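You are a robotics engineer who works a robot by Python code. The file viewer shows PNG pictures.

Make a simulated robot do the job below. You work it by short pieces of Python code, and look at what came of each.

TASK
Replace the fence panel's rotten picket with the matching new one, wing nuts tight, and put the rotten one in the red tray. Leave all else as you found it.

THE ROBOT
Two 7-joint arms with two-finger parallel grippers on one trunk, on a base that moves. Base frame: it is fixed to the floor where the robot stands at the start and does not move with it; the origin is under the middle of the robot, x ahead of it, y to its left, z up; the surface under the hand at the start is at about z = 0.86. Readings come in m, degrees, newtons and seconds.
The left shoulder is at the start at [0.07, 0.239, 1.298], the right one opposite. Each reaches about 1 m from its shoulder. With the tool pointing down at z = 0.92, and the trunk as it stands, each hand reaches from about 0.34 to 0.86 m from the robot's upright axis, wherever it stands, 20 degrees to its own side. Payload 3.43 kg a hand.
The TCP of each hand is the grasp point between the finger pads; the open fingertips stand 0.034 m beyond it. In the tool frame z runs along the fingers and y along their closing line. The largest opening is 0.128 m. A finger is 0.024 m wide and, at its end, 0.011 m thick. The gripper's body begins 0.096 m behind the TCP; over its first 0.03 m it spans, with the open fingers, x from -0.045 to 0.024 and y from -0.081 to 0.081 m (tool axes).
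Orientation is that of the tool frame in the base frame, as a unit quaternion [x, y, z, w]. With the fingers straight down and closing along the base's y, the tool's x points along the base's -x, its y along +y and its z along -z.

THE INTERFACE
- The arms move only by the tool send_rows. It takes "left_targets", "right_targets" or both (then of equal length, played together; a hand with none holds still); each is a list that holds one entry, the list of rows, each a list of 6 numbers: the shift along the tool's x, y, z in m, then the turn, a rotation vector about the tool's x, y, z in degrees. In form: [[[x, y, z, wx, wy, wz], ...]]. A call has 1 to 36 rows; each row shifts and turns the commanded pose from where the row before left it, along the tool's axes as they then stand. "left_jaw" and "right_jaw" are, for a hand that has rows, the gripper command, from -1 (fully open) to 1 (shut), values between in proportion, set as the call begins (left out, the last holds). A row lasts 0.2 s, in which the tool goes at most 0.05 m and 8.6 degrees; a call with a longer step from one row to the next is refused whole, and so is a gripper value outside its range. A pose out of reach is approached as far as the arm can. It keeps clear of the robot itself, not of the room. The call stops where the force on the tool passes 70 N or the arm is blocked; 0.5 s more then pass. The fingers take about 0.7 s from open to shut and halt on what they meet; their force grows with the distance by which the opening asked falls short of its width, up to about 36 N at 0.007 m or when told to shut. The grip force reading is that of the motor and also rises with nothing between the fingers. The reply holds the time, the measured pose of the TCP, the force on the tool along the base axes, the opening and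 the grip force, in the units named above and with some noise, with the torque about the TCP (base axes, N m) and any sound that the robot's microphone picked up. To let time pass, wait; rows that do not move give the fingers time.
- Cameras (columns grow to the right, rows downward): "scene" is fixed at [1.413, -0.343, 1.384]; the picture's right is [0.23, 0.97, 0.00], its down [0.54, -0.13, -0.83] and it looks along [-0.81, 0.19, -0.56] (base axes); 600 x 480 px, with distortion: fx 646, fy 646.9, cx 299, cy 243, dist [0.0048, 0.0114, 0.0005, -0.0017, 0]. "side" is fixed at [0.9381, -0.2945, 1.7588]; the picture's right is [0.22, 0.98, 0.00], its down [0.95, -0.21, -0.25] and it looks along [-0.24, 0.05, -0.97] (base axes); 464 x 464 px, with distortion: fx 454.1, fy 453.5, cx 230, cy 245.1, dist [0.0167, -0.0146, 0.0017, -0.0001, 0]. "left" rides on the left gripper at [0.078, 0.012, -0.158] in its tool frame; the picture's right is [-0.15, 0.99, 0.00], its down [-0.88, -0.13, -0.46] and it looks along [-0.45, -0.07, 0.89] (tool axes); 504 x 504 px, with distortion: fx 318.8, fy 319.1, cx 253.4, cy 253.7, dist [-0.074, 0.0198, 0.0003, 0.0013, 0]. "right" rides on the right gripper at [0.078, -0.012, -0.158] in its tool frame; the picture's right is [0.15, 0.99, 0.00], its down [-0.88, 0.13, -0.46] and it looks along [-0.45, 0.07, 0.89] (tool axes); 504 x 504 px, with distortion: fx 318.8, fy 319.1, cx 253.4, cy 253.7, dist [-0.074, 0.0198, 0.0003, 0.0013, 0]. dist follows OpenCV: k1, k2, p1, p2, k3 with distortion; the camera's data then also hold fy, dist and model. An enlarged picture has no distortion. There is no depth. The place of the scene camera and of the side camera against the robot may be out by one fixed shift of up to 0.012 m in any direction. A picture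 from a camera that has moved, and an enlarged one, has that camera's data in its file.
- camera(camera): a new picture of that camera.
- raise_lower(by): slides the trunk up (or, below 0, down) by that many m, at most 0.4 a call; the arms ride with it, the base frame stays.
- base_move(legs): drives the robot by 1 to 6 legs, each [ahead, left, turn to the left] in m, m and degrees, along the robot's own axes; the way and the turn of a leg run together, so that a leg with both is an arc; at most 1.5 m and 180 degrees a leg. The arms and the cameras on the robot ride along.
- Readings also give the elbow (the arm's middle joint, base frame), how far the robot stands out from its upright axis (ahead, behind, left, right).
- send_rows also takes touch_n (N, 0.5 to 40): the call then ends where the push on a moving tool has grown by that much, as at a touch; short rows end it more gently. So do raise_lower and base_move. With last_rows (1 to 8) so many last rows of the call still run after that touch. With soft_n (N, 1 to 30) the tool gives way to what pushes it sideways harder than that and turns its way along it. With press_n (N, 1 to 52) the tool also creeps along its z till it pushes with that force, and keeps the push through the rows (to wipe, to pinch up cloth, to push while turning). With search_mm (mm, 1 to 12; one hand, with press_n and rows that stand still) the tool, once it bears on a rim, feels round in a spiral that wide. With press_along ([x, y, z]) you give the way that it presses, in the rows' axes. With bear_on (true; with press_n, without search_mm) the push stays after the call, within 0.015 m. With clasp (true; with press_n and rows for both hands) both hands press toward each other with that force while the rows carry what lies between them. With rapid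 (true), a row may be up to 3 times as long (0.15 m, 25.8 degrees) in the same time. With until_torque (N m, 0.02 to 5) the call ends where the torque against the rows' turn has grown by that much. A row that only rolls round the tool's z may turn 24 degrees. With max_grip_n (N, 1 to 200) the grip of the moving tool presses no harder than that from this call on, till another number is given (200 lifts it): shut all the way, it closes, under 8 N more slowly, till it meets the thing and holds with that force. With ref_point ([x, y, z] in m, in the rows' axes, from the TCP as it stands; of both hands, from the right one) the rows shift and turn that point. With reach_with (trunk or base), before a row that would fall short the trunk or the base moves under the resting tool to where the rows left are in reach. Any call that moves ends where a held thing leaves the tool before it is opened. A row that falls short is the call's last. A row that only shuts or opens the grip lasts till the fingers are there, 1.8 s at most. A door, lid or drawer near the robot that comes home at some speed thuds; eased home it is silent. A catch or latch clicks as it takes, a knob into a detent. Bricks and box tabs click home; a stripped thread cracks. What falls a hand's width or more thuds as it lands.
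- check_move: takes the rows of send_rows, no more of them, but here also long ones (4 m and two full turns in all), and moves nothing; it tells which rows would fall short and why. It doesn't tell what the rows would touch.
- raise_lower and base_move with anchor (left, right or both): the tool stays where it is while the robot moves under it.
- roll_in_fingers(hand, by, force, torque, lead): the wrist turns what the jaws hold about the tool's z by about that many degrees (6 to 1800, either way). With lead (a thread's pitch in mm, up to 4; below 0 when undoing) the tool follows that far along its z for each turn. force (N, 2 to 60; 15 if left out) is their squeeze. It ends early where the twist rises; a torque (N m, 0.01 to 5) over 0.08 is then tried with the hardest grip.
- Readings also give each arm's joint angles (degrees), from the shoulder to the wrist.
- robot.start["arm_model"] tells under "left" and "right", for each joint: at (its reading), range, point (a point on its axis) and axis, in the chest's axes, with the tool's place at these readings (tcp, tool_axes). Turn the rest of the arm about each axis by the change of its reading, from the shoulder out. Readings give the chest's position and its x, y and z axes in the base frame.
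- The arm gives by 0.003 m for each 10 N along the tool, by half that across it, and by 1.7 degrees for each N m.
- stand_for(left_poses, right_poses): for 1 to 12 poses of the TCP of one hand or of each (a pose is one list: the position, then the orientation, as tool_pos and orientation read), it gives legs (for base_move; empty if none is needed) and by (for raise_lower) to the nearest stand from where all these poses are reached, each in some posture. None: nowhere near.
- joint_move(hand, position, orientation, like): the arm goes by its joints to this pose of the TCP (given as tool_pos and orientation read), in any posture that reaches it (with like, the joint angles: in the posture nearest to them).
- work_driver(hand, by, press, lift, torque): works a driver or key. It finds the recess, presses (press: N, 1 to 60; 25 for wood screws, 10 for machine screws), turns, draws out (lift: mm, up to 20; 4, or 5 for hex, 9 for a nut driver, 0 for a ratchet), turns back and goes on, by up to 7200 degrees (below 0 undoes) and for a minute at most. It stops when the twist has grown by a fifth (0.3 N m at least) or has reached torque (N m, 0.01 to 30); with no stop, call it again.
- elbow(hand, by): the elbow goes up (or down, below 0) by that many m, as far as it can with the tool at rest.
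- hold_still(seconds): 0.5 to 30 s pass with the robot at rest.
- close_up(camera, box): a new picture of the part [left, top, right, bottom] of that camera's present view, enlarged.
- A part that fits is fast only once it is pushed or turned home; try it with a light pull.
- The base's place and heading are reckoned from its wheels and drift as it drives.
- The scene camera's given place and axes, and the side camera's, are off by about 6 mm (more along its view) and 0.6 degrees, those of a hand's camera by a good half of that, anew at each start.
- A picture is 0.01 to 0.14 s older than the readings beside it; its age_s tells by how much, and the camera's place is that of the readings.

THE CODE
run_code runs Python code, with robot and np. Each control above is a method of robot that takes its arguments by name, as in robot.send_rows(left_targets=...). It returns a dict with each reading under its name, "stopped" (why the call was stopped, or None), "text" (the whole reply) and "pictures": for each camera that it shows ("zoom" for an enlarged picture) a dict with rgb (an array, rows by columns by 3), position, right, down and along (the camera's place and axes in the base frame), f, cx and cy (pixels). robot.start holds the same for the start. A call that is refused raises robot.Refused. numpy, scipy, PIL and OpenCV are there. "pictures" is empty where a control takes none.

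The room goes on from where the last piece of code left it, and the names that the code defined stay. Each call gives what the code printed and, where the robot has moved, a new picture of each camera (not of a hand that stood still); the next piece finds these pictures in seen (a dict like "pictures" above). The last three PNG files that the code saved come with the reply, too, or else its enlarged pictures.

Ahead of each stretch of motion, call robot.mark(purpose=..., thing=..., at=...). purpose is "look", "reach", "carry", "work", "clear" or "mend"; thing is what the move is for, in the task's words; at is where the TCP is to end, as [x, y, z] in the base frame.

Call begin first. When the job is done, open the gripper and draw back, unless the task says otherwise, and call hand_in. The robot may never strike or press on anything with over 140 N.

Request:
begin()

```text
The code runs in /workdir/runs/start0.
clock: 0.0
left_tool_pos: [0.7175, 0.0831, 1.0591]
left_orientation: [0.0, 1.0, 0.001, -0.001]
left_force: [0.2, -0.2, -0.3]
left_moment: [0.0, 0.02, 0.0]
left_grip_width: 0.128
left_grasp_force: 0.1
left_joint angles: [69.4, 10.0, -48.6, 71.6, 55.4, -115.6, 45.8]
left_elbow: [0.4783, 0.2901, 1.1689]
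right_tool_pos: [0.4987, -0.4068, 1.0581]
right_orientation: [-0.001, 1.0, 0.002, -0.001]
right_force: [-0.4, -0.1, 0.6]
right_moment: [0.04, -0.04, 0.02]
right_grip_width: 0.1281
right_grasp_force: 0.1
right_joint angles: [-42.2, 124.9, 23.7, 118.3, 103.3, -58.0, 44.1]
right_elbow: [0.2623, -0.5805, 1.4686]
trunk travel left (down, up): [-0.779, 0.161]
robot x, y, heading: [-0.001, -0.0001, -0.2]
stands out: [0.776, 0.299, 0.374, 0.674]
chest position: [0.005, -0.0016, 1.2986]
chest axes: [[1.0, 0.0, -0.0043], [0.0, 1.0, 0.0014], [0.0043, -0.0014, 1.0]]
at 0 s; pictures: scene, right, left, side
```

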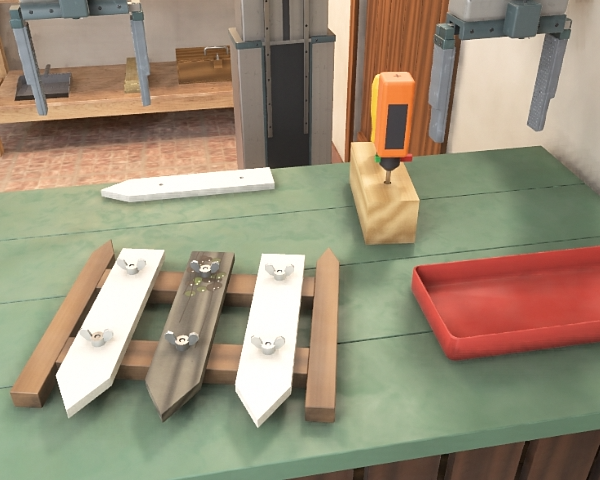

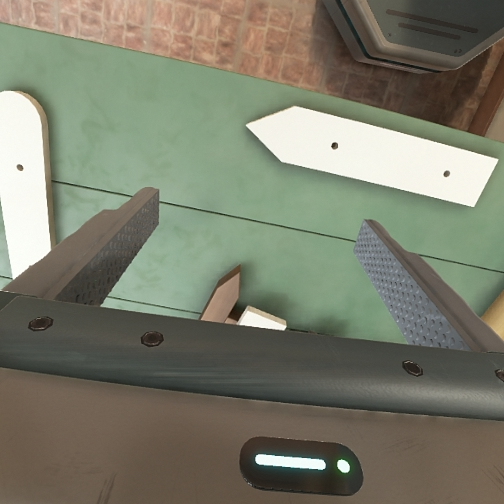

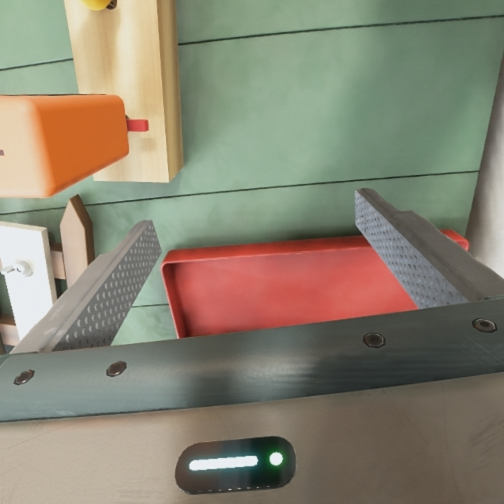

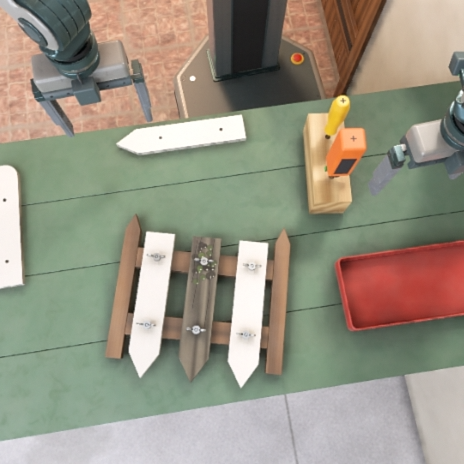

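```python
import cv2, json
from PIL import Image
st=robot.start
print({k:(v if k not in('pictures','arm_model','text') else '...') for k,v in st.items()})
for k,p in st['pictures'].items():
    print(k,{a:(b if a!='rgb' else b.shape) for a,b in p.items()})
print(st['arm_model'])
Z={}
def zoom(cam,box,name):
    r=robot.close_up(camera=cam,box=box)
    p=r['pictures']['zoom']; Z[name]=p
    Image.fromarray(p['rgb']).save(name+'.png')
    return p
p=zoom('side',[100,205,300,405],'side_panel')
print({a:(b if a!='rgb' else b.shape) for a,b in p.items()})
p=zoom('scene',[120,230,320,430],'scene_panel')
```

```text
{'stopped': None, 'text': '...', 'clock': 0.0, 'left_tool_pos': [0.7175, 0.0831, 1.0591], 'left_orientation': [0.0, 1.0, 0.001, -0.001], 'left_force': [0.2, -0.2, -0.3], 'left_moment': [0.0, 0.02, 0.0], 'left_grip_width': 0.128, 'left_grasp_force': 0.1, 'left_joint angles': [69.4, 10.0, -48.6, 71.6, 55.4, -115.6, 45.8], 'left_elbow': [0.4783, 0.2901, 1.1689], 'right_tool_pos': [0.4987, -0.4068, 1.0581], 'right_orientation': [-0.001, 1.0, 0.002, -0.001], 'right_force': [-0.4, -0.1, 0.6], 'right_moment': [0.04, -0.04, 0.02], 'right_grip_width': 0.1281, 'right_grasp_force': 0.1, 'right_joint angles': [-42.2, 124.9, 23.7, 118.3, 103.3, -58.0, 44.1], 'right_elbow': [0.2623, -0.5805, 1.4686], 'trunk travel left (down, up)': [-0.779, 0.161], 'robot x, y, heading': [-0.001, -0.0001, -0.2], 'stands out': [0.776, 0.299, 0.374, 0.674], 'chest position': [0.005, -0.0016, 1.2986], 'chest axes': [[1.0, 0.0, -0.0043], [0.0, 1.0, 0.0014], [0.0043, -0.0014, 1.0]], 'pictures': '...', 'arm_model': '...'}
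scene {'position': array([ 1.413, -0.343,  1.384]), 'right': array([0.2346, 0.9721, 0.    ]), 'down': array([ 0.5424, -0.1309, -0.8299]), 'along': array([-0.8067,  0.1947, -0.5579]), 'f': 646.0, 'cx': 299.0, 'cy': 243.0, 'fy': 646.9, 'dist': array([ 0.0048,  0.0114,  0.0005, -0.0017,  0.    ]), 'model': 'radial', 'age_s': 0.026, 'rgb': (480, 600, 3)}
right {'position': array([ 0.4227, -0.4177,  1.2163]), 'right': array([-0.1459,  0.9893,  0.0014]), 'down': array([0.8817, 0.1293, 0.4538]), 'along': array([ 0.4488,  0.0674, -0.891 ]), 'f': 318.8, 'cx': 253.4, 'cy': 253.7, 'fy': 319.1, 'dist': array([-0.074 ,  0.0198,  0.0003,  0.0013,  0.    ]), 'model': 'radial', 'age_s': 0.019, 'rgb': (504, 504, 3)}
left {'position': array([0.6385, 0.0939, 1.2172]), 'right': array([1.455e-01, 9.893e-01, 7.000e-04]), 'down': array([ 0.8805, -0.1298,  0.4558]), 'along': array([ 0.451 , -0.0658, -0.8901]), 'f': 318.8, 'cx': 253.4, 'cy': 253.7, 'fy': 319.1, 'dist': array([-0.074 ,  0.0198,  0.0003,  0.0013,  0.    ]), 'model': 'radial', 'age_s': 0.053, 'rgb': (504, 504, 3)}
side {'position': array([ 0.9381, -0.2945,  1.7588]), 'right': array([0.2156, 0.9765, 0.    ]), 'down': array([ 0.9454, -0.2088, -0.2501]), 'along': array([-0.2442,  0.0539, -0.9682]), 'f': 454.1, 'cx': 230.0, 'cy': 245.1, 'fy': 453.5, 'dist': array([ 0.0167, -0.0146,  0.0017, -0.0001,  0.    ]), 'model': 'radial', 'age_s': 0.036, 'rgb': (464, 464, 3)}
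{'left': {'at': [69.43, 9.98, -48.61, 71.61, 55.42, -115.63, 45.82], 'range': [[-66.0, 170.0], [-23.0, 147.0], [-147.0, 147.0], [2.0, 144.0], [-164.0, 164.0], [-115.0, 115.0], [-172.0, 172.0]], 'point': [[0.0645, 0.1651, 0.0004], [0.0645, 0.2413, 0.0003], [0.1832, 0.2635, -0.0437], [0.4716, 0.2912, -0.1276], [0.5639, 0.2346, -0.0969], [0.7069, 0.0868, 0.0035], [0.7074, 0.0867, -0.0515]], 'axis': [[0.0, -1.0, 0.0014], [0.3474, 0.0013, 0.9377], [-0.9235, -0.1728, 0.3424], [-0.1532, -0.6523, -0.7423], [-0.625, 0.6458, -0.4385], [-0.7171, -0.6969, -0.0043], [-0.0076, 0.0017, 1.0]], 'slides': [False, False, False, False, False, False, False], 'tcp': [0.7087, 0.0864, -0.2325], 'tool_axes': [[-1.0, 0.0, -0.0076], [0.0, 1.0, -0.0017], [0.0076, -0.0017, -1.0]]}, 'right': {'at': [-42.17, 124.92, 23.66, 118.29, 103.31, -58.01, 44.14], 'range': [[-66.0, 170.0], [-23.0, 147.0], [-147.0, 147.0], [2.0, 144.0], [-164.0, 164.0], [-115.0, 115.0], [-172.0, 172.0]], 'point': [[0.0645, -0.1615, 0.0009], [0.0645, -0.2376, 0.001], [0.1136, -0.3429, 0.0559], [0.2577, -0.5811, 0.1719], [0.3486, -0.5376, 0.1218], [0.4888, -0.4025, 0.0014], [0.4892, -0.4026, -0.0536]], 'axis': [[0.0, -1.0, 0.0014], [-0.744, 0.0009, 0.6682], [0.3825, -0.8193, 0.427], [0.2033, 0.5255, 0.8261], [0.6123, 0.5902, -0.5261], [0.6967, -0.7173, 0.0062], [0.0074, -0.0015, -1.0]], 'slides': [False, False, False, False, False, False, False], 'tcp': [0.4905, -0.4028, -0.2346], 'tool_axes': [[-1.0, -0.0005, -0.0074], [-0.0005, 1.0, -0.0015], [0.0074, -0.0015, -1.0]]}}
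{'position': array([ 0.9381, -0.2945,  1.7588]), 'right': array([0.2156, 0.9765, 0.    ]), 'down': array([ 0.9454, -0.2088, -0.2501]), 'along': array([-0.2442,  0.0539, -0.9682]), 'f': 1054.4, 'cx': 301.4, 'cy': 93.3, 'age_s': 0.036, 'rgb': (464, 464, 3)}
at 0 s; pictures: side_panel.png, scene_panel.png
```

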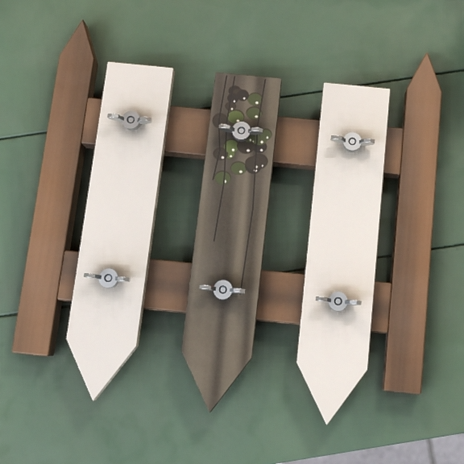

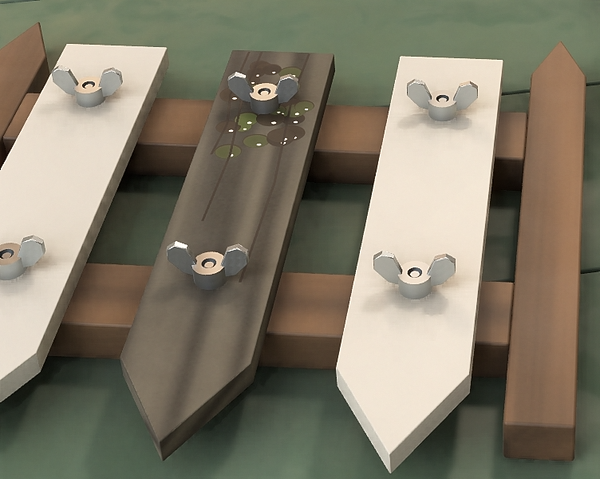

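```python
p=zoom('side',[165,225,243,303],'side_n1')
p=zoom('side',[157,305,235,383],'side_n2')
p=zoom('scene',[145,245,270,345+15],'scene_n')
```

```text
at 0 s; pictures: side_n1.png, side_n2.png, scene_n.png
```

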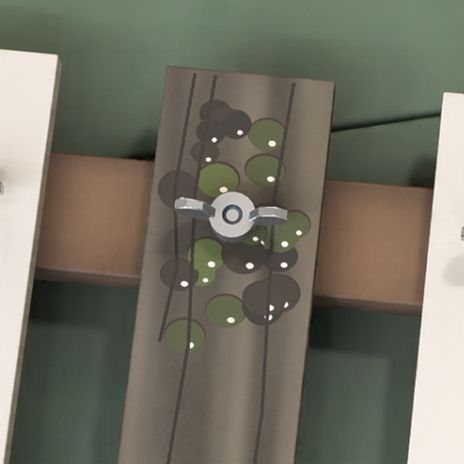

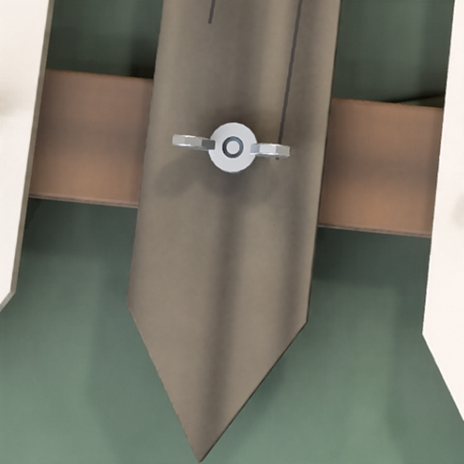

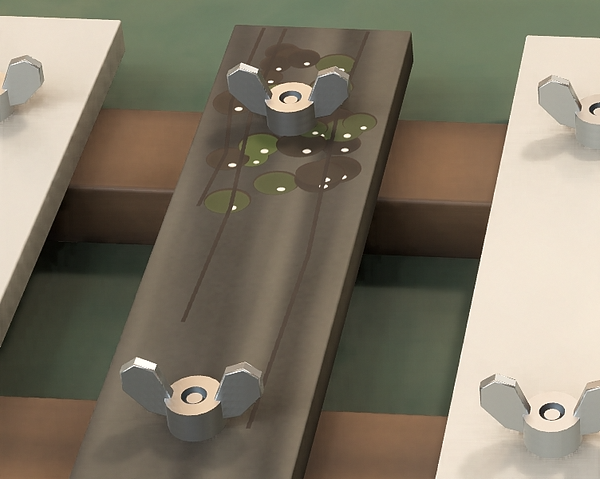

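```python
p=zoom('side',[110,65,255,210],'side_new')
p=zoom('scene',[90,110,290,270],'scene_new')
p=zoom('right',[235,30,504,299],'right_new')
```

```text
at 0 s; pictures: side_new.png, scene_new.png, right_new.png
```

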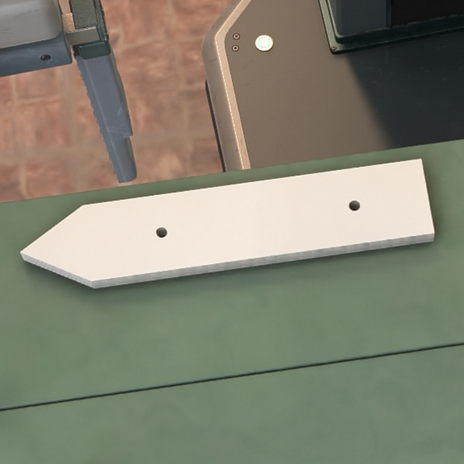

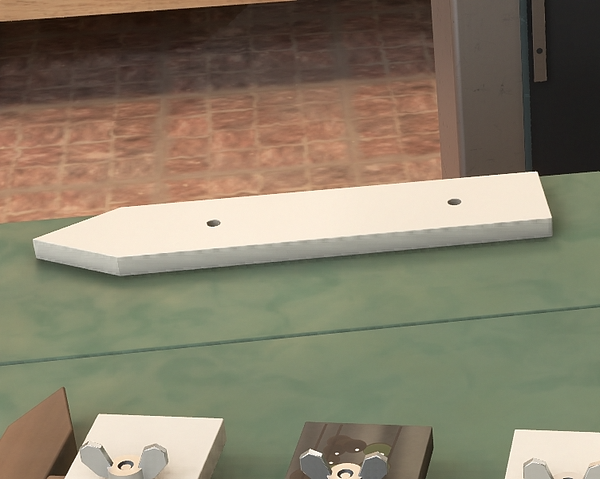

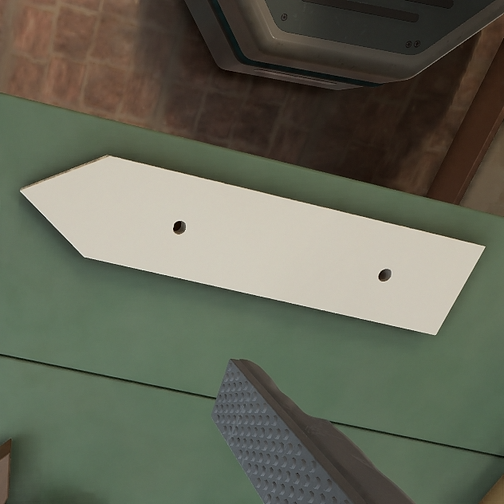

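```python
def ray(p,uv):
    fy=p.get('fy',p['f'])
    if 'dist' in p and p['dist'] is not None:
        K=np.array([[p['f'],0,p['cx']],[0,fy,p['cy']],[0,0,1.]])
        x,y=cv2.undistortPoints(np.array([[uv]],float),K,np.array(p['dist'],float))[0,0]
    else:
        x=(uv[0]-p['cx'])/p['f']; y=(uv[1]-p['cy'])/fy
    d=np.array(p['right'])*x+np.array(p['down'])*y+np.array(p['along'])
    return np.array(p['position'],float),d/np.linalg.norm(d)
def proj(p,X):
    d=np.array(X)-p['position']; x,y,z=d@p['right'],d@p['down'],d@p['along']
    x/=z;y/=z
    if 'dist' in p and p['dist'] is not None:
        k1,k2,p1,p2,k3=p['dist']; r=x*x+y*y; s=1+k1*r+k2*r*r+k3*r**3
        x,y=x*s+2*p1*x*y+p2*(r+2*x*x), y*s+p1*(r+2*y*y)+2*p2*x*y
    return np.array([p['f']*x+p['cx'],p.get('fy',p['f'])*y+p['cy']])
def tri(*obs):
    A=np.zeros((3,3));b=np.zeros(3);rs=[]
    for p,uv in obs:
        o,d=ray(p,uv);M=np.eye(3)-np.outer(d,d);A+=M;b+=M@o;rs.append((o,M))
    X=np.linalg.solve(A,b)
    return X.round(4),[round(float(np.linalg.norm(M@(X-o)))*1000,1) for o,M in rs]
def onz(p,uv,z):
    o,d=ray(p,uv);return (o+d*(z-o[2])/d[2]).round(4)
np.set_printoptions(suppress=True,precision=4,linewidth=150)
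print('nut1',tri((Z['side_n1'],(232,214.5)),(Z['scene_n'],(289.5,98.5))))
print('nut2',tri((Z['side_n2'],(232,147)),(Z['scene_n'],(194,397))))
print('w1L',tri((Z['side_n1'],(183,203)),(Z['scene_n'],(240,67))))
print('w1R',tri((Z['side_n1'],(280,213)),(Z['scene_n'],(338,70))))
print('w2L',tri((Z['side_n2'],(180,140)),(Z['scene_n'],(137,360))))
print('w2R',tri((Z['side_n2'],(281,150)),(Z['scene_n'],(248,365))))
print('rot corner L',tri((Z['side_n1'],(167,66)),(Z['scene_n'],(235,26))))
print('rot corner R',tri((Z['side_n1'],(333,81)),(Z['scene_n'],(411,32))))
print('rot tip',tri((Z['side_n2'],(198,461)),(Z['scene_panel'],(160,443))))
print('rot shL',tri((Z['side_n2'],(128,306)),(Z['scene_panel'],(121,357))))
print('rot shR',tri((Z['side_n2'],(305,323)),(Z['scene_panel'],(251,363))))
for n,a,b,c in [('hole tip',(161.5,232.5),(213.5,223.3),(179.5,227.5)),('hole butt',(354.5,205.5),(454.5,201.7),(384.7,275)),('tip',(21,253),(33,239),(20,190)),('butt near',(421,159),(537,171.5),(485,247)),('butt far',(434,233),(552,218),(436,334)),('sh far',(93,281),(119,257),(84,256))]:
    print(n,tri((Z['side_new'],a),(Z['scene_new'],b)),tri((Z['side_new'],a),(Z['scene_new'],b),(Z['right_new'],c)),onz(Z['right_new'],c,0.872))
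p=zoom('side',[0,150,150,300],'side_other')
p=zoom('side',[314,205,464,355],'side_tray')
p=zoom('scene',[400,220,600,380],'scene_tray')
```

```text
nut1 (array([ 0.7418, -0.303 ,  0.9   ]), [0.4, 0.4])
nut2 (array([ 0.8665, -0.3436,  0.8979]), [0.1, 0.1])
w1L (array([ 0.7372, -0.3171,  0.9109]), [0.1, 0.1])
w1R (array([ 0.7473, -0.288 ,  0.912 ]), [0.5, 0.5])
w2L (array([ 0.862 , -0.3575,  0.9098]), [0.8, 0.8])
w2R (array([ 0.8717, -0.3285,  0.9105]), [0.1, 0.1])
rot corner L (array([ 0.6852, -0.3144,  0.8907]), [0.7, 0.7])
rot corner R (array([ 0.7024, -0.2606,  0.8911]), [0.1, 0.1])
rot tip (array([ 0.957 , -0.3731,  0.8857]), [0.4, 0.4])
rot shL (array([ 0.9067, -0.3858,  0.8884]), [0.2, 0.2])
rot shR (array([ 0.9237, -0.3319,  0.8886]), [0.7, 0.7])
hole tip (array([ 0.4473, -0.3416,  0.8687]), [2.0, 2.0]) (array([ 0.457 , -0.337 ,  0.8791]), [3.8, 8.0, 8.9]) [ 0.4586 -0.326   0.872 ]
hole butt (array([ 0.4567, -0.2096,  0.8705]), [1.2, 1.2]) (array([ 0.4653, -0.2083,  0.8806]), [2.8, 6.3, 6.1]) [ 0.4672 -0.1955  0.872 ]
tip (array([ 0.4416, -0.4374,  0.8682]), [2.7, 2.7]) (array([ 0.4505, -0.431 ,  0.8763]), [4.2, 8.5, 10.2]) [ 0.452  -0.4209  0.872 ]
butt near (array([ 0.4325, -0.1578,  0.871 ]), [1.1, 1.1]) (array([ 0.4416, -0.1577,  0.8812]), [2.9, 5.9, 5.3]) [ 0.4429 -0.1436  0.872 ]
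butt far (array([ 0.4884, -0.1611,  0.8707]), [0.6, 0.6]) (array([ 0.4953, -0.1605,  0.8797]), [2.5, 5.4, 5.6]) [ 0.4978 -0.1473  0.872 ]
sh far (array([ 0.4723, -0.393 ,  0.868 ]), [2.2, 2.2]) (array([ 0.4808, -0.3877,  0.8769]), [3.9, 7.7, 8.9]) [ 0.4827 -0.3782  0.872 ]
at 0 s; pictures: side_other.png, side_tray.png, scene_tray.png
```

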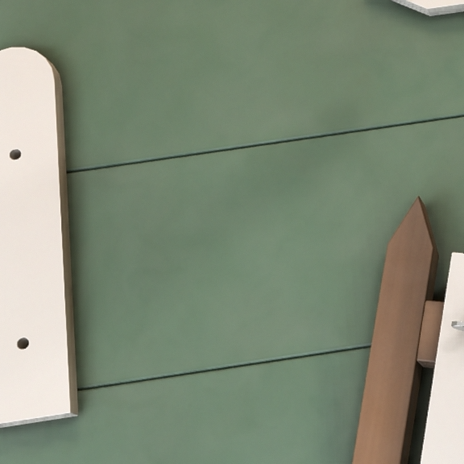

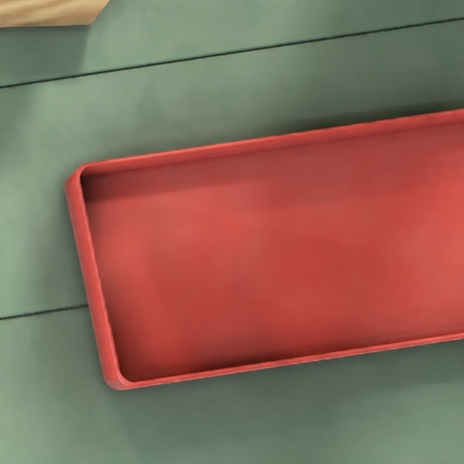

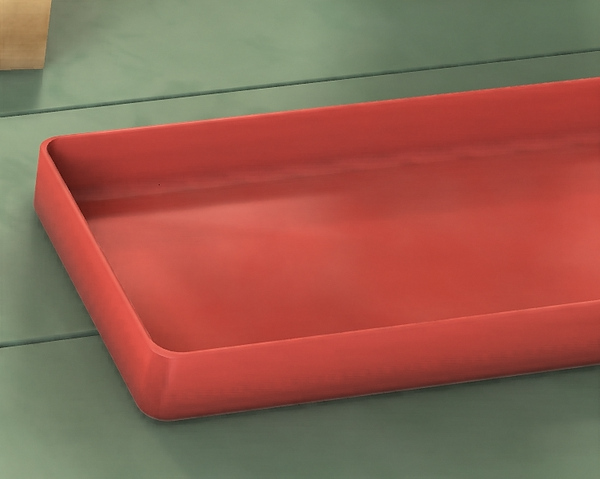

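```python
p=zoom('scene',[0,0,170,136],'scene_rg')
p=zoom('scene',[410,20,580,156],'scene_lg')
p=zoom('side',[25,20,165,160],'side_rg')
```

```text
at 0 s; pictures: scene_rg.png, scene_lg.png, side_rg.png
```

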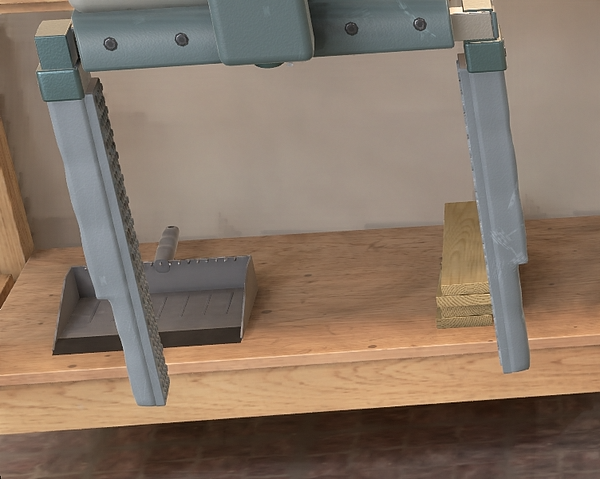

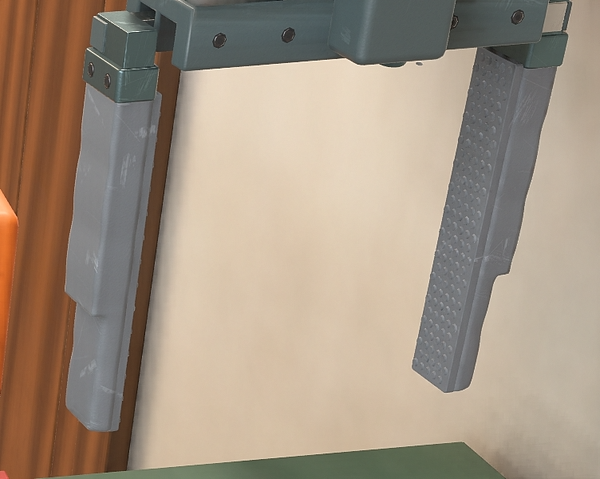

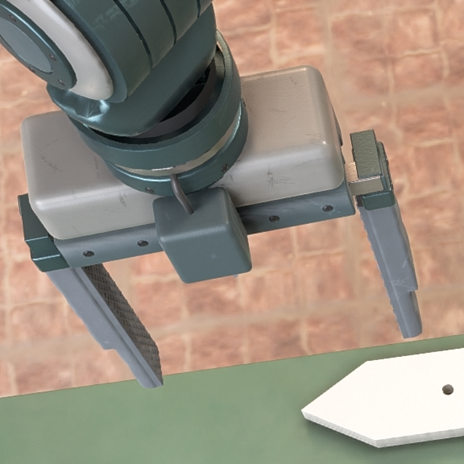

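```python
p=zoom('side',[290,70,464,244],'side_lg')
p=zoom('right',[100,90,420,410],'right_f')
p=zoom('left',[100,90,420,410],'left_f')
```

```text
at 0 s; pictures: side_lg.png, right_f.png, left_f.png
```

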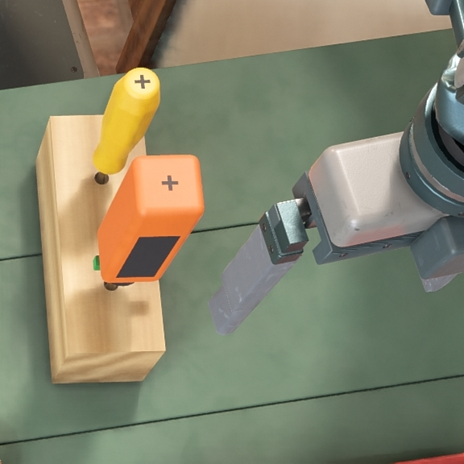

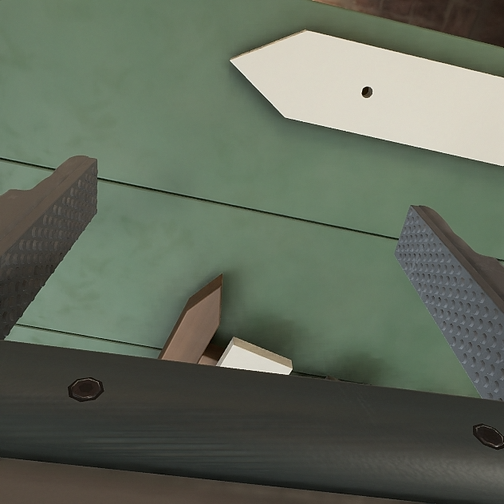

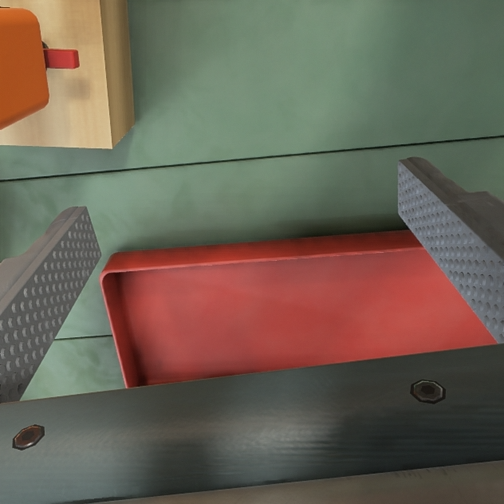

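```python
from scipy.spatial.transform import Rotation as Rot
def pose(r,h): return np.array(r[h+'_tool_pos']),Rot.from_quat(r[h+'_orientation']).as_matrix()
for h,names in (('right',['scene_rg','side_rg','right_f']),('left',['scene_lg','side_lg','left_f'])):
    P,R=pose(st,h)
    for n in names:
        print(n,[(sx,sy,proj(Z[n],P+R@np.array([sx*0.012,sy*0.064,0.034])).round(1)) for sy in(-1,1) for sx in(-1,1)])
S=st['pictures']
print('base front', onz(S['side'],(195,118),0.3), onz(S['side'],(195,118),0.2))
print('estop', onz(S['side'],(297,58),0.3),onz(S['side'],(297,58),0.2))
for z in (0.05,0.15,0.2,0.3): print('base corner r',z,onz(S['right'],(352,59),z),onz(S['right'],(440,72),z))
print('table edge',onz(S['side'],(0,143),0.86),onz(S['side'],(440,85),0.86),onz(S['right'],(0,26),0.86),onz(S['right'],(300,98),0.86))
print('far edge',onz(S['side'],(0,440),0.86),onz(S['side'],(440,370),0.86))
print('tray',tri((Z['side_tray'],(77,170)),(Z['scene_tray'],(46,141))),tri((Z['side_tray'],(122,385)),(Z['scene_tray'],(160,351))))
print('tray far',onz(S['left'],(455,232),0.89),onz(S['left'],(469,245),0.89),onz(S['left'],(163,264),0.89),onz(Z['side_tray'],(464,110),0.89),onz(Z['side_tray'],(464,338),0.89))
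print('driver top',tri((Z['side_lg'],(170,183)),(S['scene'],(397,76))))
p=zoom('side',[160,0,340,130],'side_base')
p=zoom('right',[304,0,504,200],'right_base')
p=zoom('scene',[200,0,420,200],'scene_base')
```

```text
scene_rg [(-1, -1, array([205.5, 416.7])), (1, -1, array([209.2, 393.6])), (-1, 1, array([533.3, 385.9])), (1, 1, array([530.2, 364.1]))]
side_rg [(-1, -1, array([185.2, 403.8])), (1, -1, array([179.1, 364.3])), (-1, 1, array([420.4, 356.4])), (1, 1, array([412.6, 317.5]))]
right_f [(-1, -1, array([ 88.9, 219.3])), (1, -1, array([ 89. , 165.1])), (-1, 1, array([379.5, 258. ])), (1, 1, array([394.9, 208. ]))]
scene_lg [(-1, -1, array([139.3, 452. ])), (1, -1, array([111.9, 424.3])), (-1, 1, array([458.4, 416.1])), (1, 1, array([424.6, 390. ]))]
side_lg [(-1, -1, array([247.4, 343.8])), (1, -1, array([236.4, 309.7])), (-1, 1, array([436.5, 303.6])), (1, 1, array([424.2, 270. ]))]
left_f [(-1, -1, array([106.1, 262.8])), (1, -1, array([ 90.7, 213.4])), (-1, 1, array([394.9, 224.6])), (1, 1, array([394.7, 171. ]))]
base front [ 0.084  -0.2341  0.3   ] [ 0.0255 -0.2299  0.2   ]
estop [-0.0776  0.1843  0.3   ] [-0.1472  0.2171  0.2   ]
base corner r 0.05 [ 0.2707 -0.1191  0.05  ] [0.2573 0.1795 0.05  ]
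base corner r 0.15 [ 0.2837 -0.1447  0.15  ] [0.2715 0.1283 0.15  ]
base corner r 0.2 [ 0.2903 -0.1575  0.2   ] [0.2786 0.1027 0.2   ]
base corner r 0.3 [ 0.3033 -0.1831  0.3   ] [0.2928 0.0515 0.3   ]
table edge [ 0.3805 -0.681   0.86  ] [0.4497 0.2958 0.86  ] [ 0.3938 -0.6693  0.86  ] [ 0.4191 -0.3698  0.86  ]
far edge [ 0.9803 -0.7349  0.86  ] [1.0368 0.0925 0.86  ]
tray (array([ 0.7956, -0.0435,  0.8956]), [3.0, 3.0]) (array([ 0.9303, -0.0533,  0.8962]), [3.3, 3.3])
tray far [0.8103 0.3017 0.89  ] [0.8297 0.3211 0.89  ] [ 0.8022 -0.0379  0.89  ] [0.8095 0.2079 0.89  ] [0.9471 0.1584 0.89  ]
driver top (array([ 0.6395, -0.0242,  1.0923]), [0.5, 0.5])
at 0 s; pictures: side_base.png, right_base.png, scene_base.png
```

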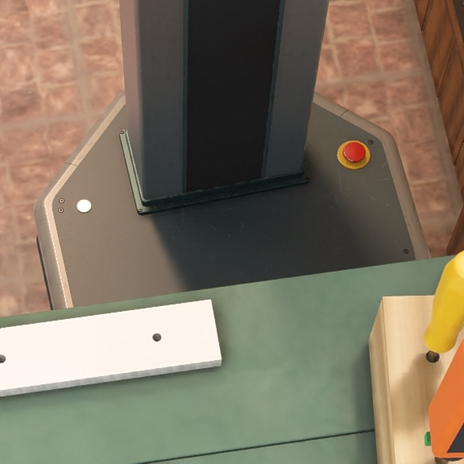

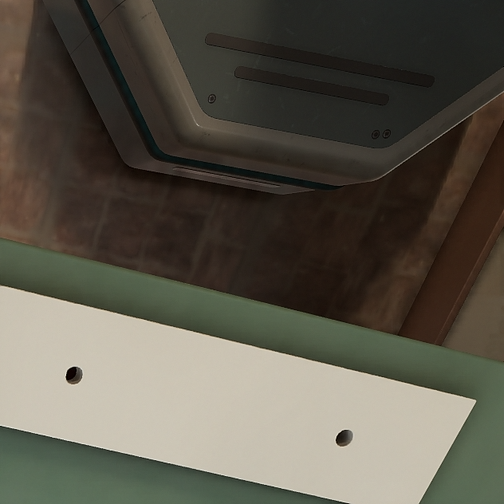

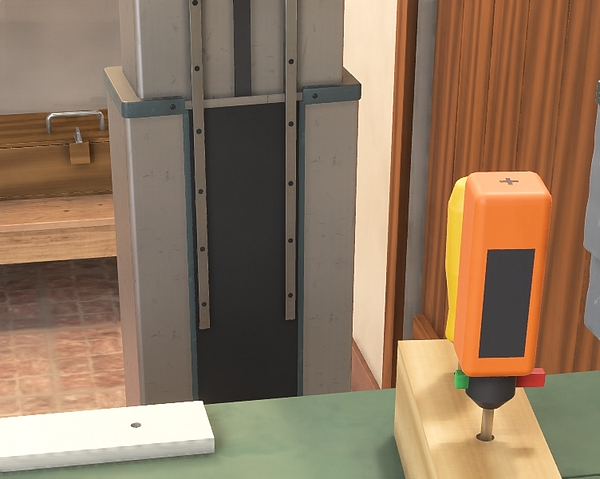

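```python
for a,b in (((128,165),(288,194)),((200,118),(388,148))):
    for z in (0.03,0.1,0.15,0.2,0.25,0.3): print(z,onz(Z['right_base'],a,z),onz(Z['right_base'],b,z))
def Rdown(yaw):
    return Rot.from_euler('z',yaw,degrees=True).as_matrix()@np.diag([-1.,1,-1])
def P7(p,yaw): return list(map(float,p))+Rot.from_matrix(Rdown(yaw)).as_quat().tolist()
r=robot.stand_for(left_poses=[P7([0.815,-0.31,0.912],-18),P7([0.88,0.135,0.91],-94.7),P7([0.463,-0.26,0.897],-94)],right_poses=[P7([0.752,-0.289,0.927],-18),P7([0.877,-0.33,0.927],-18),P7([0.877,-0.33,0.927],162)])
print(r['text'])
AM=st['arm_model']
def fk(h,q,pts=False):
    m=AM[h];T=np.eye(4);out=[]
    for i in range(7):
        a=np.array(m['axis'][i]);a=a/np.linalg.norm(a);p=np.array(m['point'][i])
        out.append(T[:3,:3]@p+T[:3,3])
        Ri=Rot.from_rotvec(a*np.radians(q[i]-m['at'][i])).as_matrix()
        Ti=np.eye(4);Ti[:3,:3]=Ri;Ti[:3,3]=p-Ri@p;T=T@Ti
    P=T[:3,:3]@np.array(m['tcp'])+T[:3,3];R=T[:3,:3]@np.array(m['tool_axes']).T
    return (P,R,np.array(out)) if pts else (P,R)
print('yellow top',tri((Z['side_lg'],(142,81)),(Z['scene_base'],(470,180))))
```

```text
0.03 [ 0.2694 -0.1008  0.03  ] [0.27   0.1285 0.03  ]
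0.1 [ 0.2784 -0.1195  0.1   ] [0.279  0.0962 0.1   ]
0.15 [ 0.2849 -0.1328  0.15  ] [0.2855 0.0732 0.15  ]
0.2 [ 0.2913 -0.1462  0.2   ] [0.2919 0.0502 0.2   ]
0.25 [ 0.2978 -0.1596  0.25  ] [0.2984 0.0272 0.25  ]
0.3 [ 0.3043 -0.1729  0.3   ] [0.3048 0.0042 0.3   ]
0.03 [ 0.2039 -0.0216  0.03  ] [0.1991 0.2413 0.03  ]
0.1 [ 0.2168 -0.045   0.1   ] [0.2123 0.2024 0.1   ]
0.15 [ 0.226  -0.0617  0.15  ] [0.2217 0.1746 0.15  ]
0.2 [ 0.2352 -0.0784  0.2   ] [0.2311 0.1468 0.2   ]
0.25 [ 0.2445 -0.0951  0.25  ] [0.2406 0.1191 0.25  ]
0.3 [ 0.2537 -0.1118  0.3   ] [0.25   0.0913 0.3   ]
legs: None
by: None
yellow top (array([ 0.5522, -0.0112,  1.0627]), [1.3, 1.3])
at 0 s; pictures: scene, side
```

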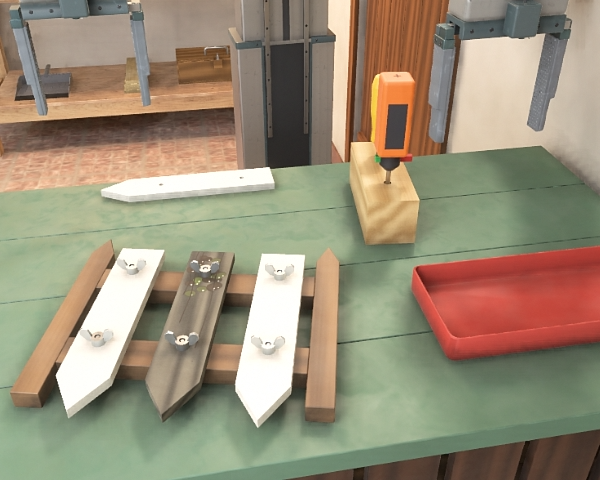

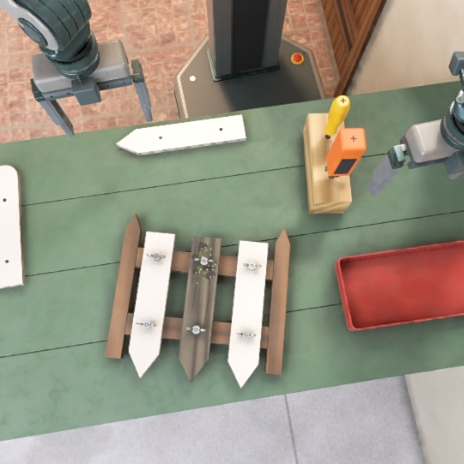

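```python
L=[P7([0.815,-0.31,0.912],-18),P7([0.88,0.135,0.91],-94.7),P7([0.463,-0.26,0.897],-94)]
Rr=[P7([0.752,-0.289,0.927],-18),P7([0.877,-0.33,0.927],-18),P7([0.877,-0.33,0.927],162)]
for n,kw in (('R',dict(right_poses=Rr)),('R0',dict(right_poses=Rr[:1])),('L',dict(left_poses=L)),('L0',dict(left_poses=L[:1])),('L1',dict(left_poses=L[1:2])),('L2',dict(left_poses=L[2:])),('L01',dict(left_poses=L[:2])),('L0R',dict(left_poses=L[:1],right_poses=Rr)),('allR',dict(right_poses=L+Rr))):
    print(n,robot.stand_for(**kw)['text'].replace('\n',' | '))
```

```text
R legs: [[0.075, -0.075, 0.0], [0.0, 0.0, 30.0]] | by: -0.1
R0 legs: [[0.075, 0.0, 0.0]] | by: -0.1
L legs: [[0.075, -0.075, 0.0], [0.0, 0.0, -60.0]] | by: 0.0
L0 legs: [[0.075, -0.3, 0.0], [0.0, 0.0, -30.0]] | by: 0.0
L1 legs: [[0.075, 0.0, 0.0], [0.0, 0.0, -30.0]] | by: -0.1
L2 legs: [[0.0, -0.075, 0.0]] | by: 0.0
L01 legs: [[0.075, -0.075, 0.0], [0.0, 0.0, -60.0]] | by: 0.0
L0R legs: None | by: None
allR legs: [[0.075, -0.075, 0.0], [0.0, 0.0, 60.0]] | by: 0.1
at 0 s; pictures: scene, side
```

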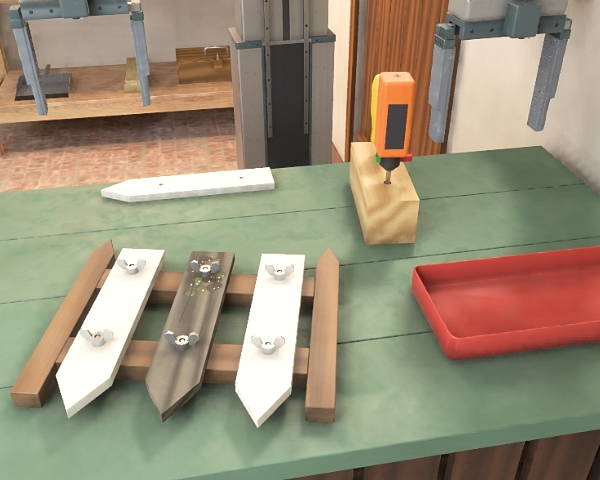

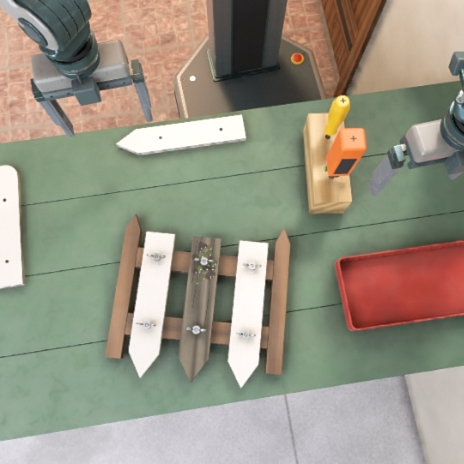

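```python
from scipy.optimize import least_squares
def ik(h,P,R,q0,chest,ez=None):
    rng=np.array(AM[h]['range']);q0=np.clip(q0,rng[:,0]+.1,rng[:,1]-.1)
    def f(q):
        p,r,pts=fk(h,q,True)
        e=[(p+chest-P)*1000,Rot.from_matrix(r@R.T).as_rotvec()*300,(q-q0)*0.01]
        if ez is not None:e.append([(pts[3,2]+chest[2]-ez)*30])
        return np.concatenate(e)
    s=least_squares(f,q0,bounds=(rng[:,0],rng[:,1]))
    p,r,pts=fk(h,s.x,True)
    return s.x.round(1),round(np.linalg.norm(p+chest-P)*1000,1),pts+chest
def segd(a,b,X):
    t=np.clip((X-a)@(b-a)/((b-a)@(b-a)),0,1);return np.linalg.norm(a+t*(b-a)-X)
tops=[np.array([0.65,-0.01,1.095]),np.array([0.562,0.003,1.065])]
ch=np.array([0.13,-0.2216,1.2986])
for ez in (1.15,1.25,1.35):
  for n,P,y in (('stay',[0.7175,0.083,1.059],0),('rot',[0.815,-0.31,0.912],-18),('tray',[0.88,0.135,0.9],-94.7),('tray+',[0.88,0.135,0.9],85.3),('new',[0.463,-0.26,0.897],-94)):
    q,e,pts=ik('left',np.array(P),Rdown(y),np.array(st['left_joint angles']),ch,ez)
    print(ez,n,q,e,pts[3].round(3),[round(min(segd(pts[1],pts[3],t),segd(pts[3],pts[5],t)),3) for t in tops])
for n,P,y in (('n1',[0.752,-0.289,0.927],-18),('n2',[0.877,-0.33,0.927],-18),('n2',[0.877,-0.33,0.927],30)):
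    q,e,pts=ik('right',np.array(P),Rdown(y),np.array(st['right_joint angles']),ch)
    print(n,q,e,pts[3].round(3))
def rows_between(P0,R0,poses):
    out=[]
    for P,R in poses:
        out.append(list(map(float,R0.T@(np.array(P)-P0)))+list(map(float,Rot.from_matrix(R0.T@R).as_rotvec(degrees=True))));P0,R0=np.array(P),R
    return out
sh=np.array([0.125,-0.22,0])
P,R=pose(st,'right')
print(robot.check_move(right_targets=[rows_between(P,R,[(np.array([0.752,-0.289,0.927])-sh,Rdown(-18)),(np.array([0.877,-0.33,0.927])-sh,Rdown(-18))])])['text'])
P,R=pose(st,'left')
print(robot.check_move(left_targets=[rows_between(P,R,[(np.array([0.7175,0.083,1.059])-sh,Rdown(0)),(np.array([0.815,-0.31,0.912])-sh,Rdown(-18)),(np.array([0.88,0.135,0.9])-sh,Rdown(-94.7)),(np.array([0.78,-0.25,1.0])-sh,Rdown(-94.7)),(np.array([0.463,-0.26,0.897])-sh,Rdown(-94.7))])])['text'])
```

```text
1.15 stay [  61.1   43.5  -47.7  104.1   73.8 -115.    49.3] 0.0 [0.492 0.297 1.161] [np.float64(0.221), np.float64(0.25)]
1.15 rot [ 67.4  -6.3 -69.5  51.4  58.4 -92.8  34.9] 0.0 [ 0.589 -0.058  1.149] [np.float64(0.094), np.float64(0.107)]
1.15 tray [ 64.6  29.9 -59.5  53.4  62.5 -90.2 -77.1] 0.0 [0.55  0.209 1.15 ] [np.float64(0.198), np.float64(0.215)]
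1.15 tray+ [ 64.2  29.7 -58.4  53.4  61.6 -90.6 102.6] 0.0 [0.55  0.208 1.148] [np.float64(0.197), np.float64(0.213)]
1.15 new [  70.1    8.4 -101.7  124.5   65.9  -89.6   24.2] 0.0 [0.596 0.051 1.149] [np.float64(0.09), np.float64(0.082)]
1.25 stay [ 78.3  50.1 -74.2 104.1  84.5 -98.5  52.6] 0.0 [0.489 0.328 1.248] [np.float64(0.231), np.float64(0.278)]
1.25 rot [  83.7   -6.  -107.9   51.4   96.1  -72.8   39.4] 0.0 [ 0.614 -0.056  1.244] [np.float64(0.157), np.float64(0.192)]
1.25 tray [  82.8   31.9 -106.    53.4   97.   -70.7  -73.6] 0.0 [0.571 0.22  1.243] [np.float64(0.223), np.float64(0.261)]
1.25 tray+ [  82.9   31.9 -106.3   53.4   97.3  -70.6  106.4] 0.0 [0.571 0.22  1.244] [np.float64(0.223), np.float64(0.261)]
1.25 new [  84.8    3.4 -115.7  124.5   70.5  -71.9   31.4] 0.0 [0.621 0.016 1.248] [np.float64(0.146), np.float64(0.164)]
1.35 stay [ 100.7   50.  -106.3  104.1   94.9  -80.8   52.7] 0.0 [0.49  0.328 1.346] [np.float64(0.231), np.float64(0.289)]
1.35 rot [  97.3  -16.2 -147.    51.4  140.9  -54.1   28.1] 0.0 [ 0.601 -0.117  1.325] [np.float64(0.242), np.float64(0.274)]
1.35 tray [  96.1   23.1 -147.    53.4  134.2  -53.9  -82.6] 0.0 [0.596 0.172 1.316] [np.float64(0.227), np.float64(0.278)]
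1.35 tray+ [  96.1   23.1 -147.    53.4  134.2  -53.9   97.4] 0.0 [0.596 0.172 1.316] [np.float64(0.227), np.float64(0.278)]
1.35 new [  99.    -5.6 -129.1  124.5   73.3  -52.2   38.6] 0.0 [ 0.616 -0.047  1.347] [np.float64(0.227), np.float64(0.236)]
n1 [-66.  147.   43.9 112.5  96.7 -40.3  87.8] 133.4 [ 0.543 -0.673  1.431]
n2 [-66.  147.   41.9  99.7 105.2 -38.9  72.1] 160.7 [ 0.543 -0.674  1.43 ]
n2 [-66.  147.   41.9  99.7 105.2 -38.9  24.1] 160.7 [ 0.543 -0.674  1.43 ]
right hand would fall short: row 1, 2 (row 1: joint 1, 2 at its end (1 is at the shoulder); short by 0.182 m and 9.0 degrees; another posture of the arm reaches the last pose; with reach_with the robot looks for a place from which the rows are in reach)
every row is in reach
at 0 s; pictures: scene, side
```

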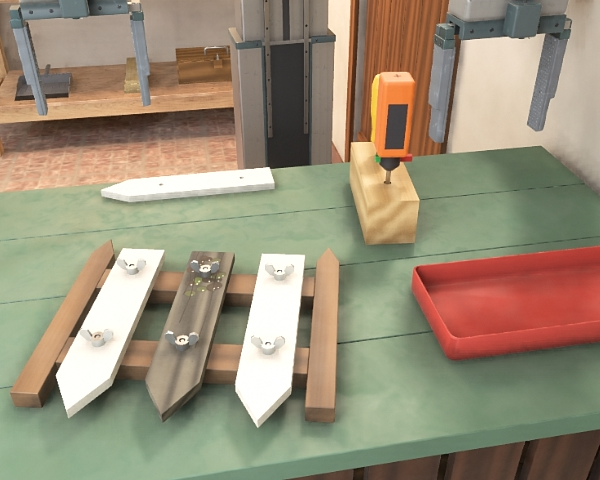

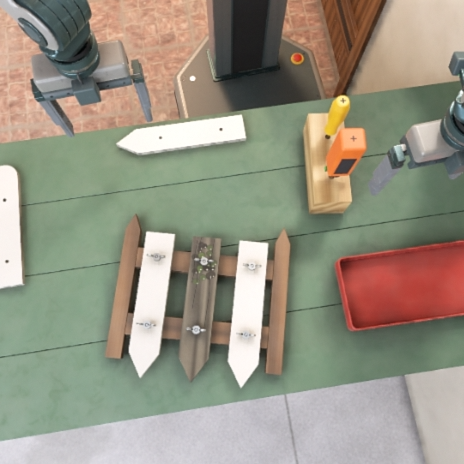

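```python
last=None
def show(r,hs=('left','right')):
    global last
    last=r
    print('t',r.get('clock'),'stopped',r['stopped'])
    for h in hs:
        if h+'_tool_pos' not in r: continue
        P,R=pose(r,h)
        yaw=np.degrees(np.arctan2(-R[1,0],-R[0,0]))
        print(h,P,'yaw %.1f'%yaw,'z',R[:2,2].round(3),'F',r[h+'_force'],'M',r[h+'_moment'],'w',r[h+'_grip_width'],r[h+'_grasp_force'],'q',r[h+'_joint angles'],'el',r[h+'_elbow'])
    ex={k:v for k,v in r.items() if k not in st}
    if ex: print(ex)
robot.mark(purpose='reach',thing='wing nuts of the rotten picket',at=[0.619,-0.627,1.058])
r=robot.base_move(legs=[[0.12,-0.22,0]],anchor='left')
show(r);print(r['text'])
```

```text
t 4.5 stopped stopped in leg 1: the robot was blocked (the scanner: something stands in an arm's way); the commanded pose is now the measured one
left [0.7182 0.0843 1.0597] yaw 0.0 z [-0.002  0.002] F [-0.4, 0.2, 0.3] M [0.01, 0.0, -0.03] w 0.128 0.0 q [68.0, 21.0, -51.5, 84.4, 63.9, -115.8, 50.2] el [0.4942, 0.3075, 1.1654]
right [ 0.5355 -0.4694  1.0595] yaw 0.1 z [-0.002  0.004] F [-0.6, -0.3, 0.0] M [0.01, -0.01, -0.01] w 0.1281 0.0 q [-42.3, 124.9, 23.7, 118.2, 103.4, -58.0, 44.0] el [0.3019, -0.6479, 1.4683]
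{'stops so far': 1, 'stopped in leg 1': "the robot was blocked (the scanner: something stands in an arm's way); the commanded pose is now the measured one"}
clock: 4.5
left_tool_pos: [0.7182, 0.0843, 1.0597]
left_orientation: [0.0, 1.0, 0.001, -0.001]
left_force: [-0.4, 0.2, 0.3]
left_moment: [0.01, 0.0, -0.03]
left_grip_width: 0.128
left_grasp_force: 0.0
left_joint angles: [68.0, 21.0, -51.5, 84.4, 63.9, -115.8, 50.2]
left_elbow: [0.4942, 0.3075, 1.1654]
right_tool_pos: [0.5355, -0.4694, 1.0595]
right_orientation: [-0.001, 1.0, 0.002, -0.001]
right_force: [-0.6, -0.3, 0.0]
right_moment: [0.01, -0.01, -0.01]
right_grip_width: 0.1281
right_grasp_force: 0.0
right_joint angles: [-42.3, 124.9, 23.7, 118.2, 103.4, -58.0, 44.0]
right_elbow: [0.3019, -0.6479, 1.4683]
trunk travel left (down, up): [-0.779, 0.161]
robot x, y, heading: [0.036, -0.0634, -0.3]
stands out: [0.74, 0.299, 0.455, 0.673]
chest position: [0.0414, -0.0652, 1.2973]
chest axes: [[1.0, 0.0004, -0.0041], [-0.0004, 1.0, 0.0011], [0.0041, -0.0011, 1.0]]
stops so far: 1
stopped in leg 1: the robot was blocked (the scanner: something stands in an arm's way); the commanded pose is now the measured one
at 5 s; pictures: scene, right, side
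```

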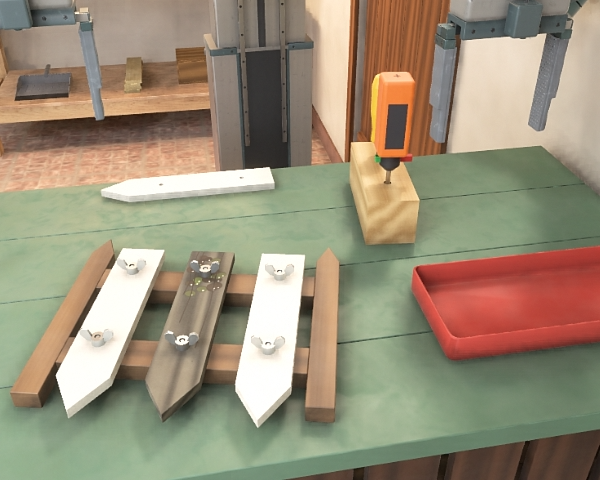

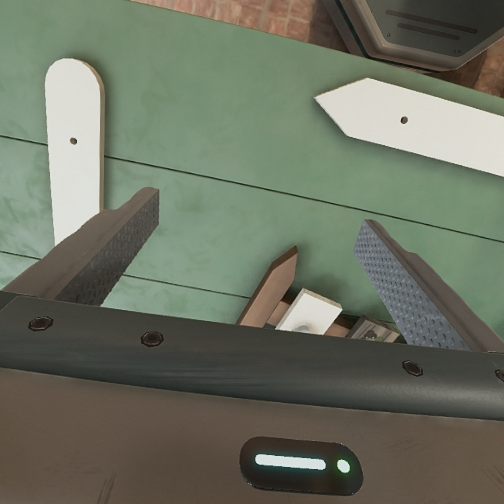

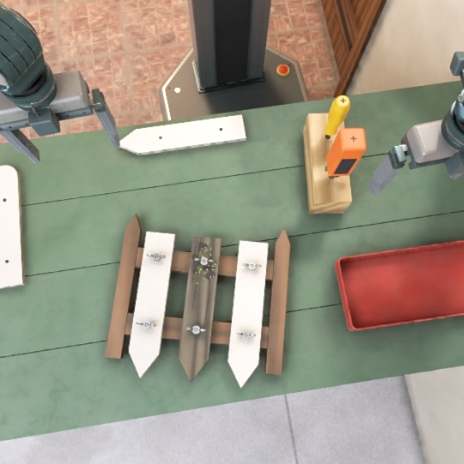

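```python
S1=dict(seen)
print('table left edge',onz(S['left'],(503,65),0.86),onz(S['left'],(466,232),0.86),onz(S['scene'],(541,146),0.86),onz(S['scene'],(599,192),0.86))
print('wall at floor',onz(S['side'],(322,0),0.0),onz(S['side'],(337,90),0.0),onz(seen['scene'],(314,127),0),onz(seen['scene'],(333,162),0))
p=zoom('left',[304,0,504,280],'left_wall')
p=zoom('side',[290,0,464,174],'side_wall')
p=zoom('scene',[300,0,600,240],'scene_wall')
```

```text
table left edge [0.6446 0.3473 0.86  ] [0.828 0.335 0.86 ] [0.4455 0.357  0.86  ] [0.625 0.356 0.86 ]
wall at floor [-0.5629  0.4741  0.    ] [-0.0914  0.4131  0.    ] [-1.627   0.4717  0.    ] [-1.2159  0.4567  0.    ]
at 5 s; pictures: left_wall.png, side_wall.png, scene_wall.png
```

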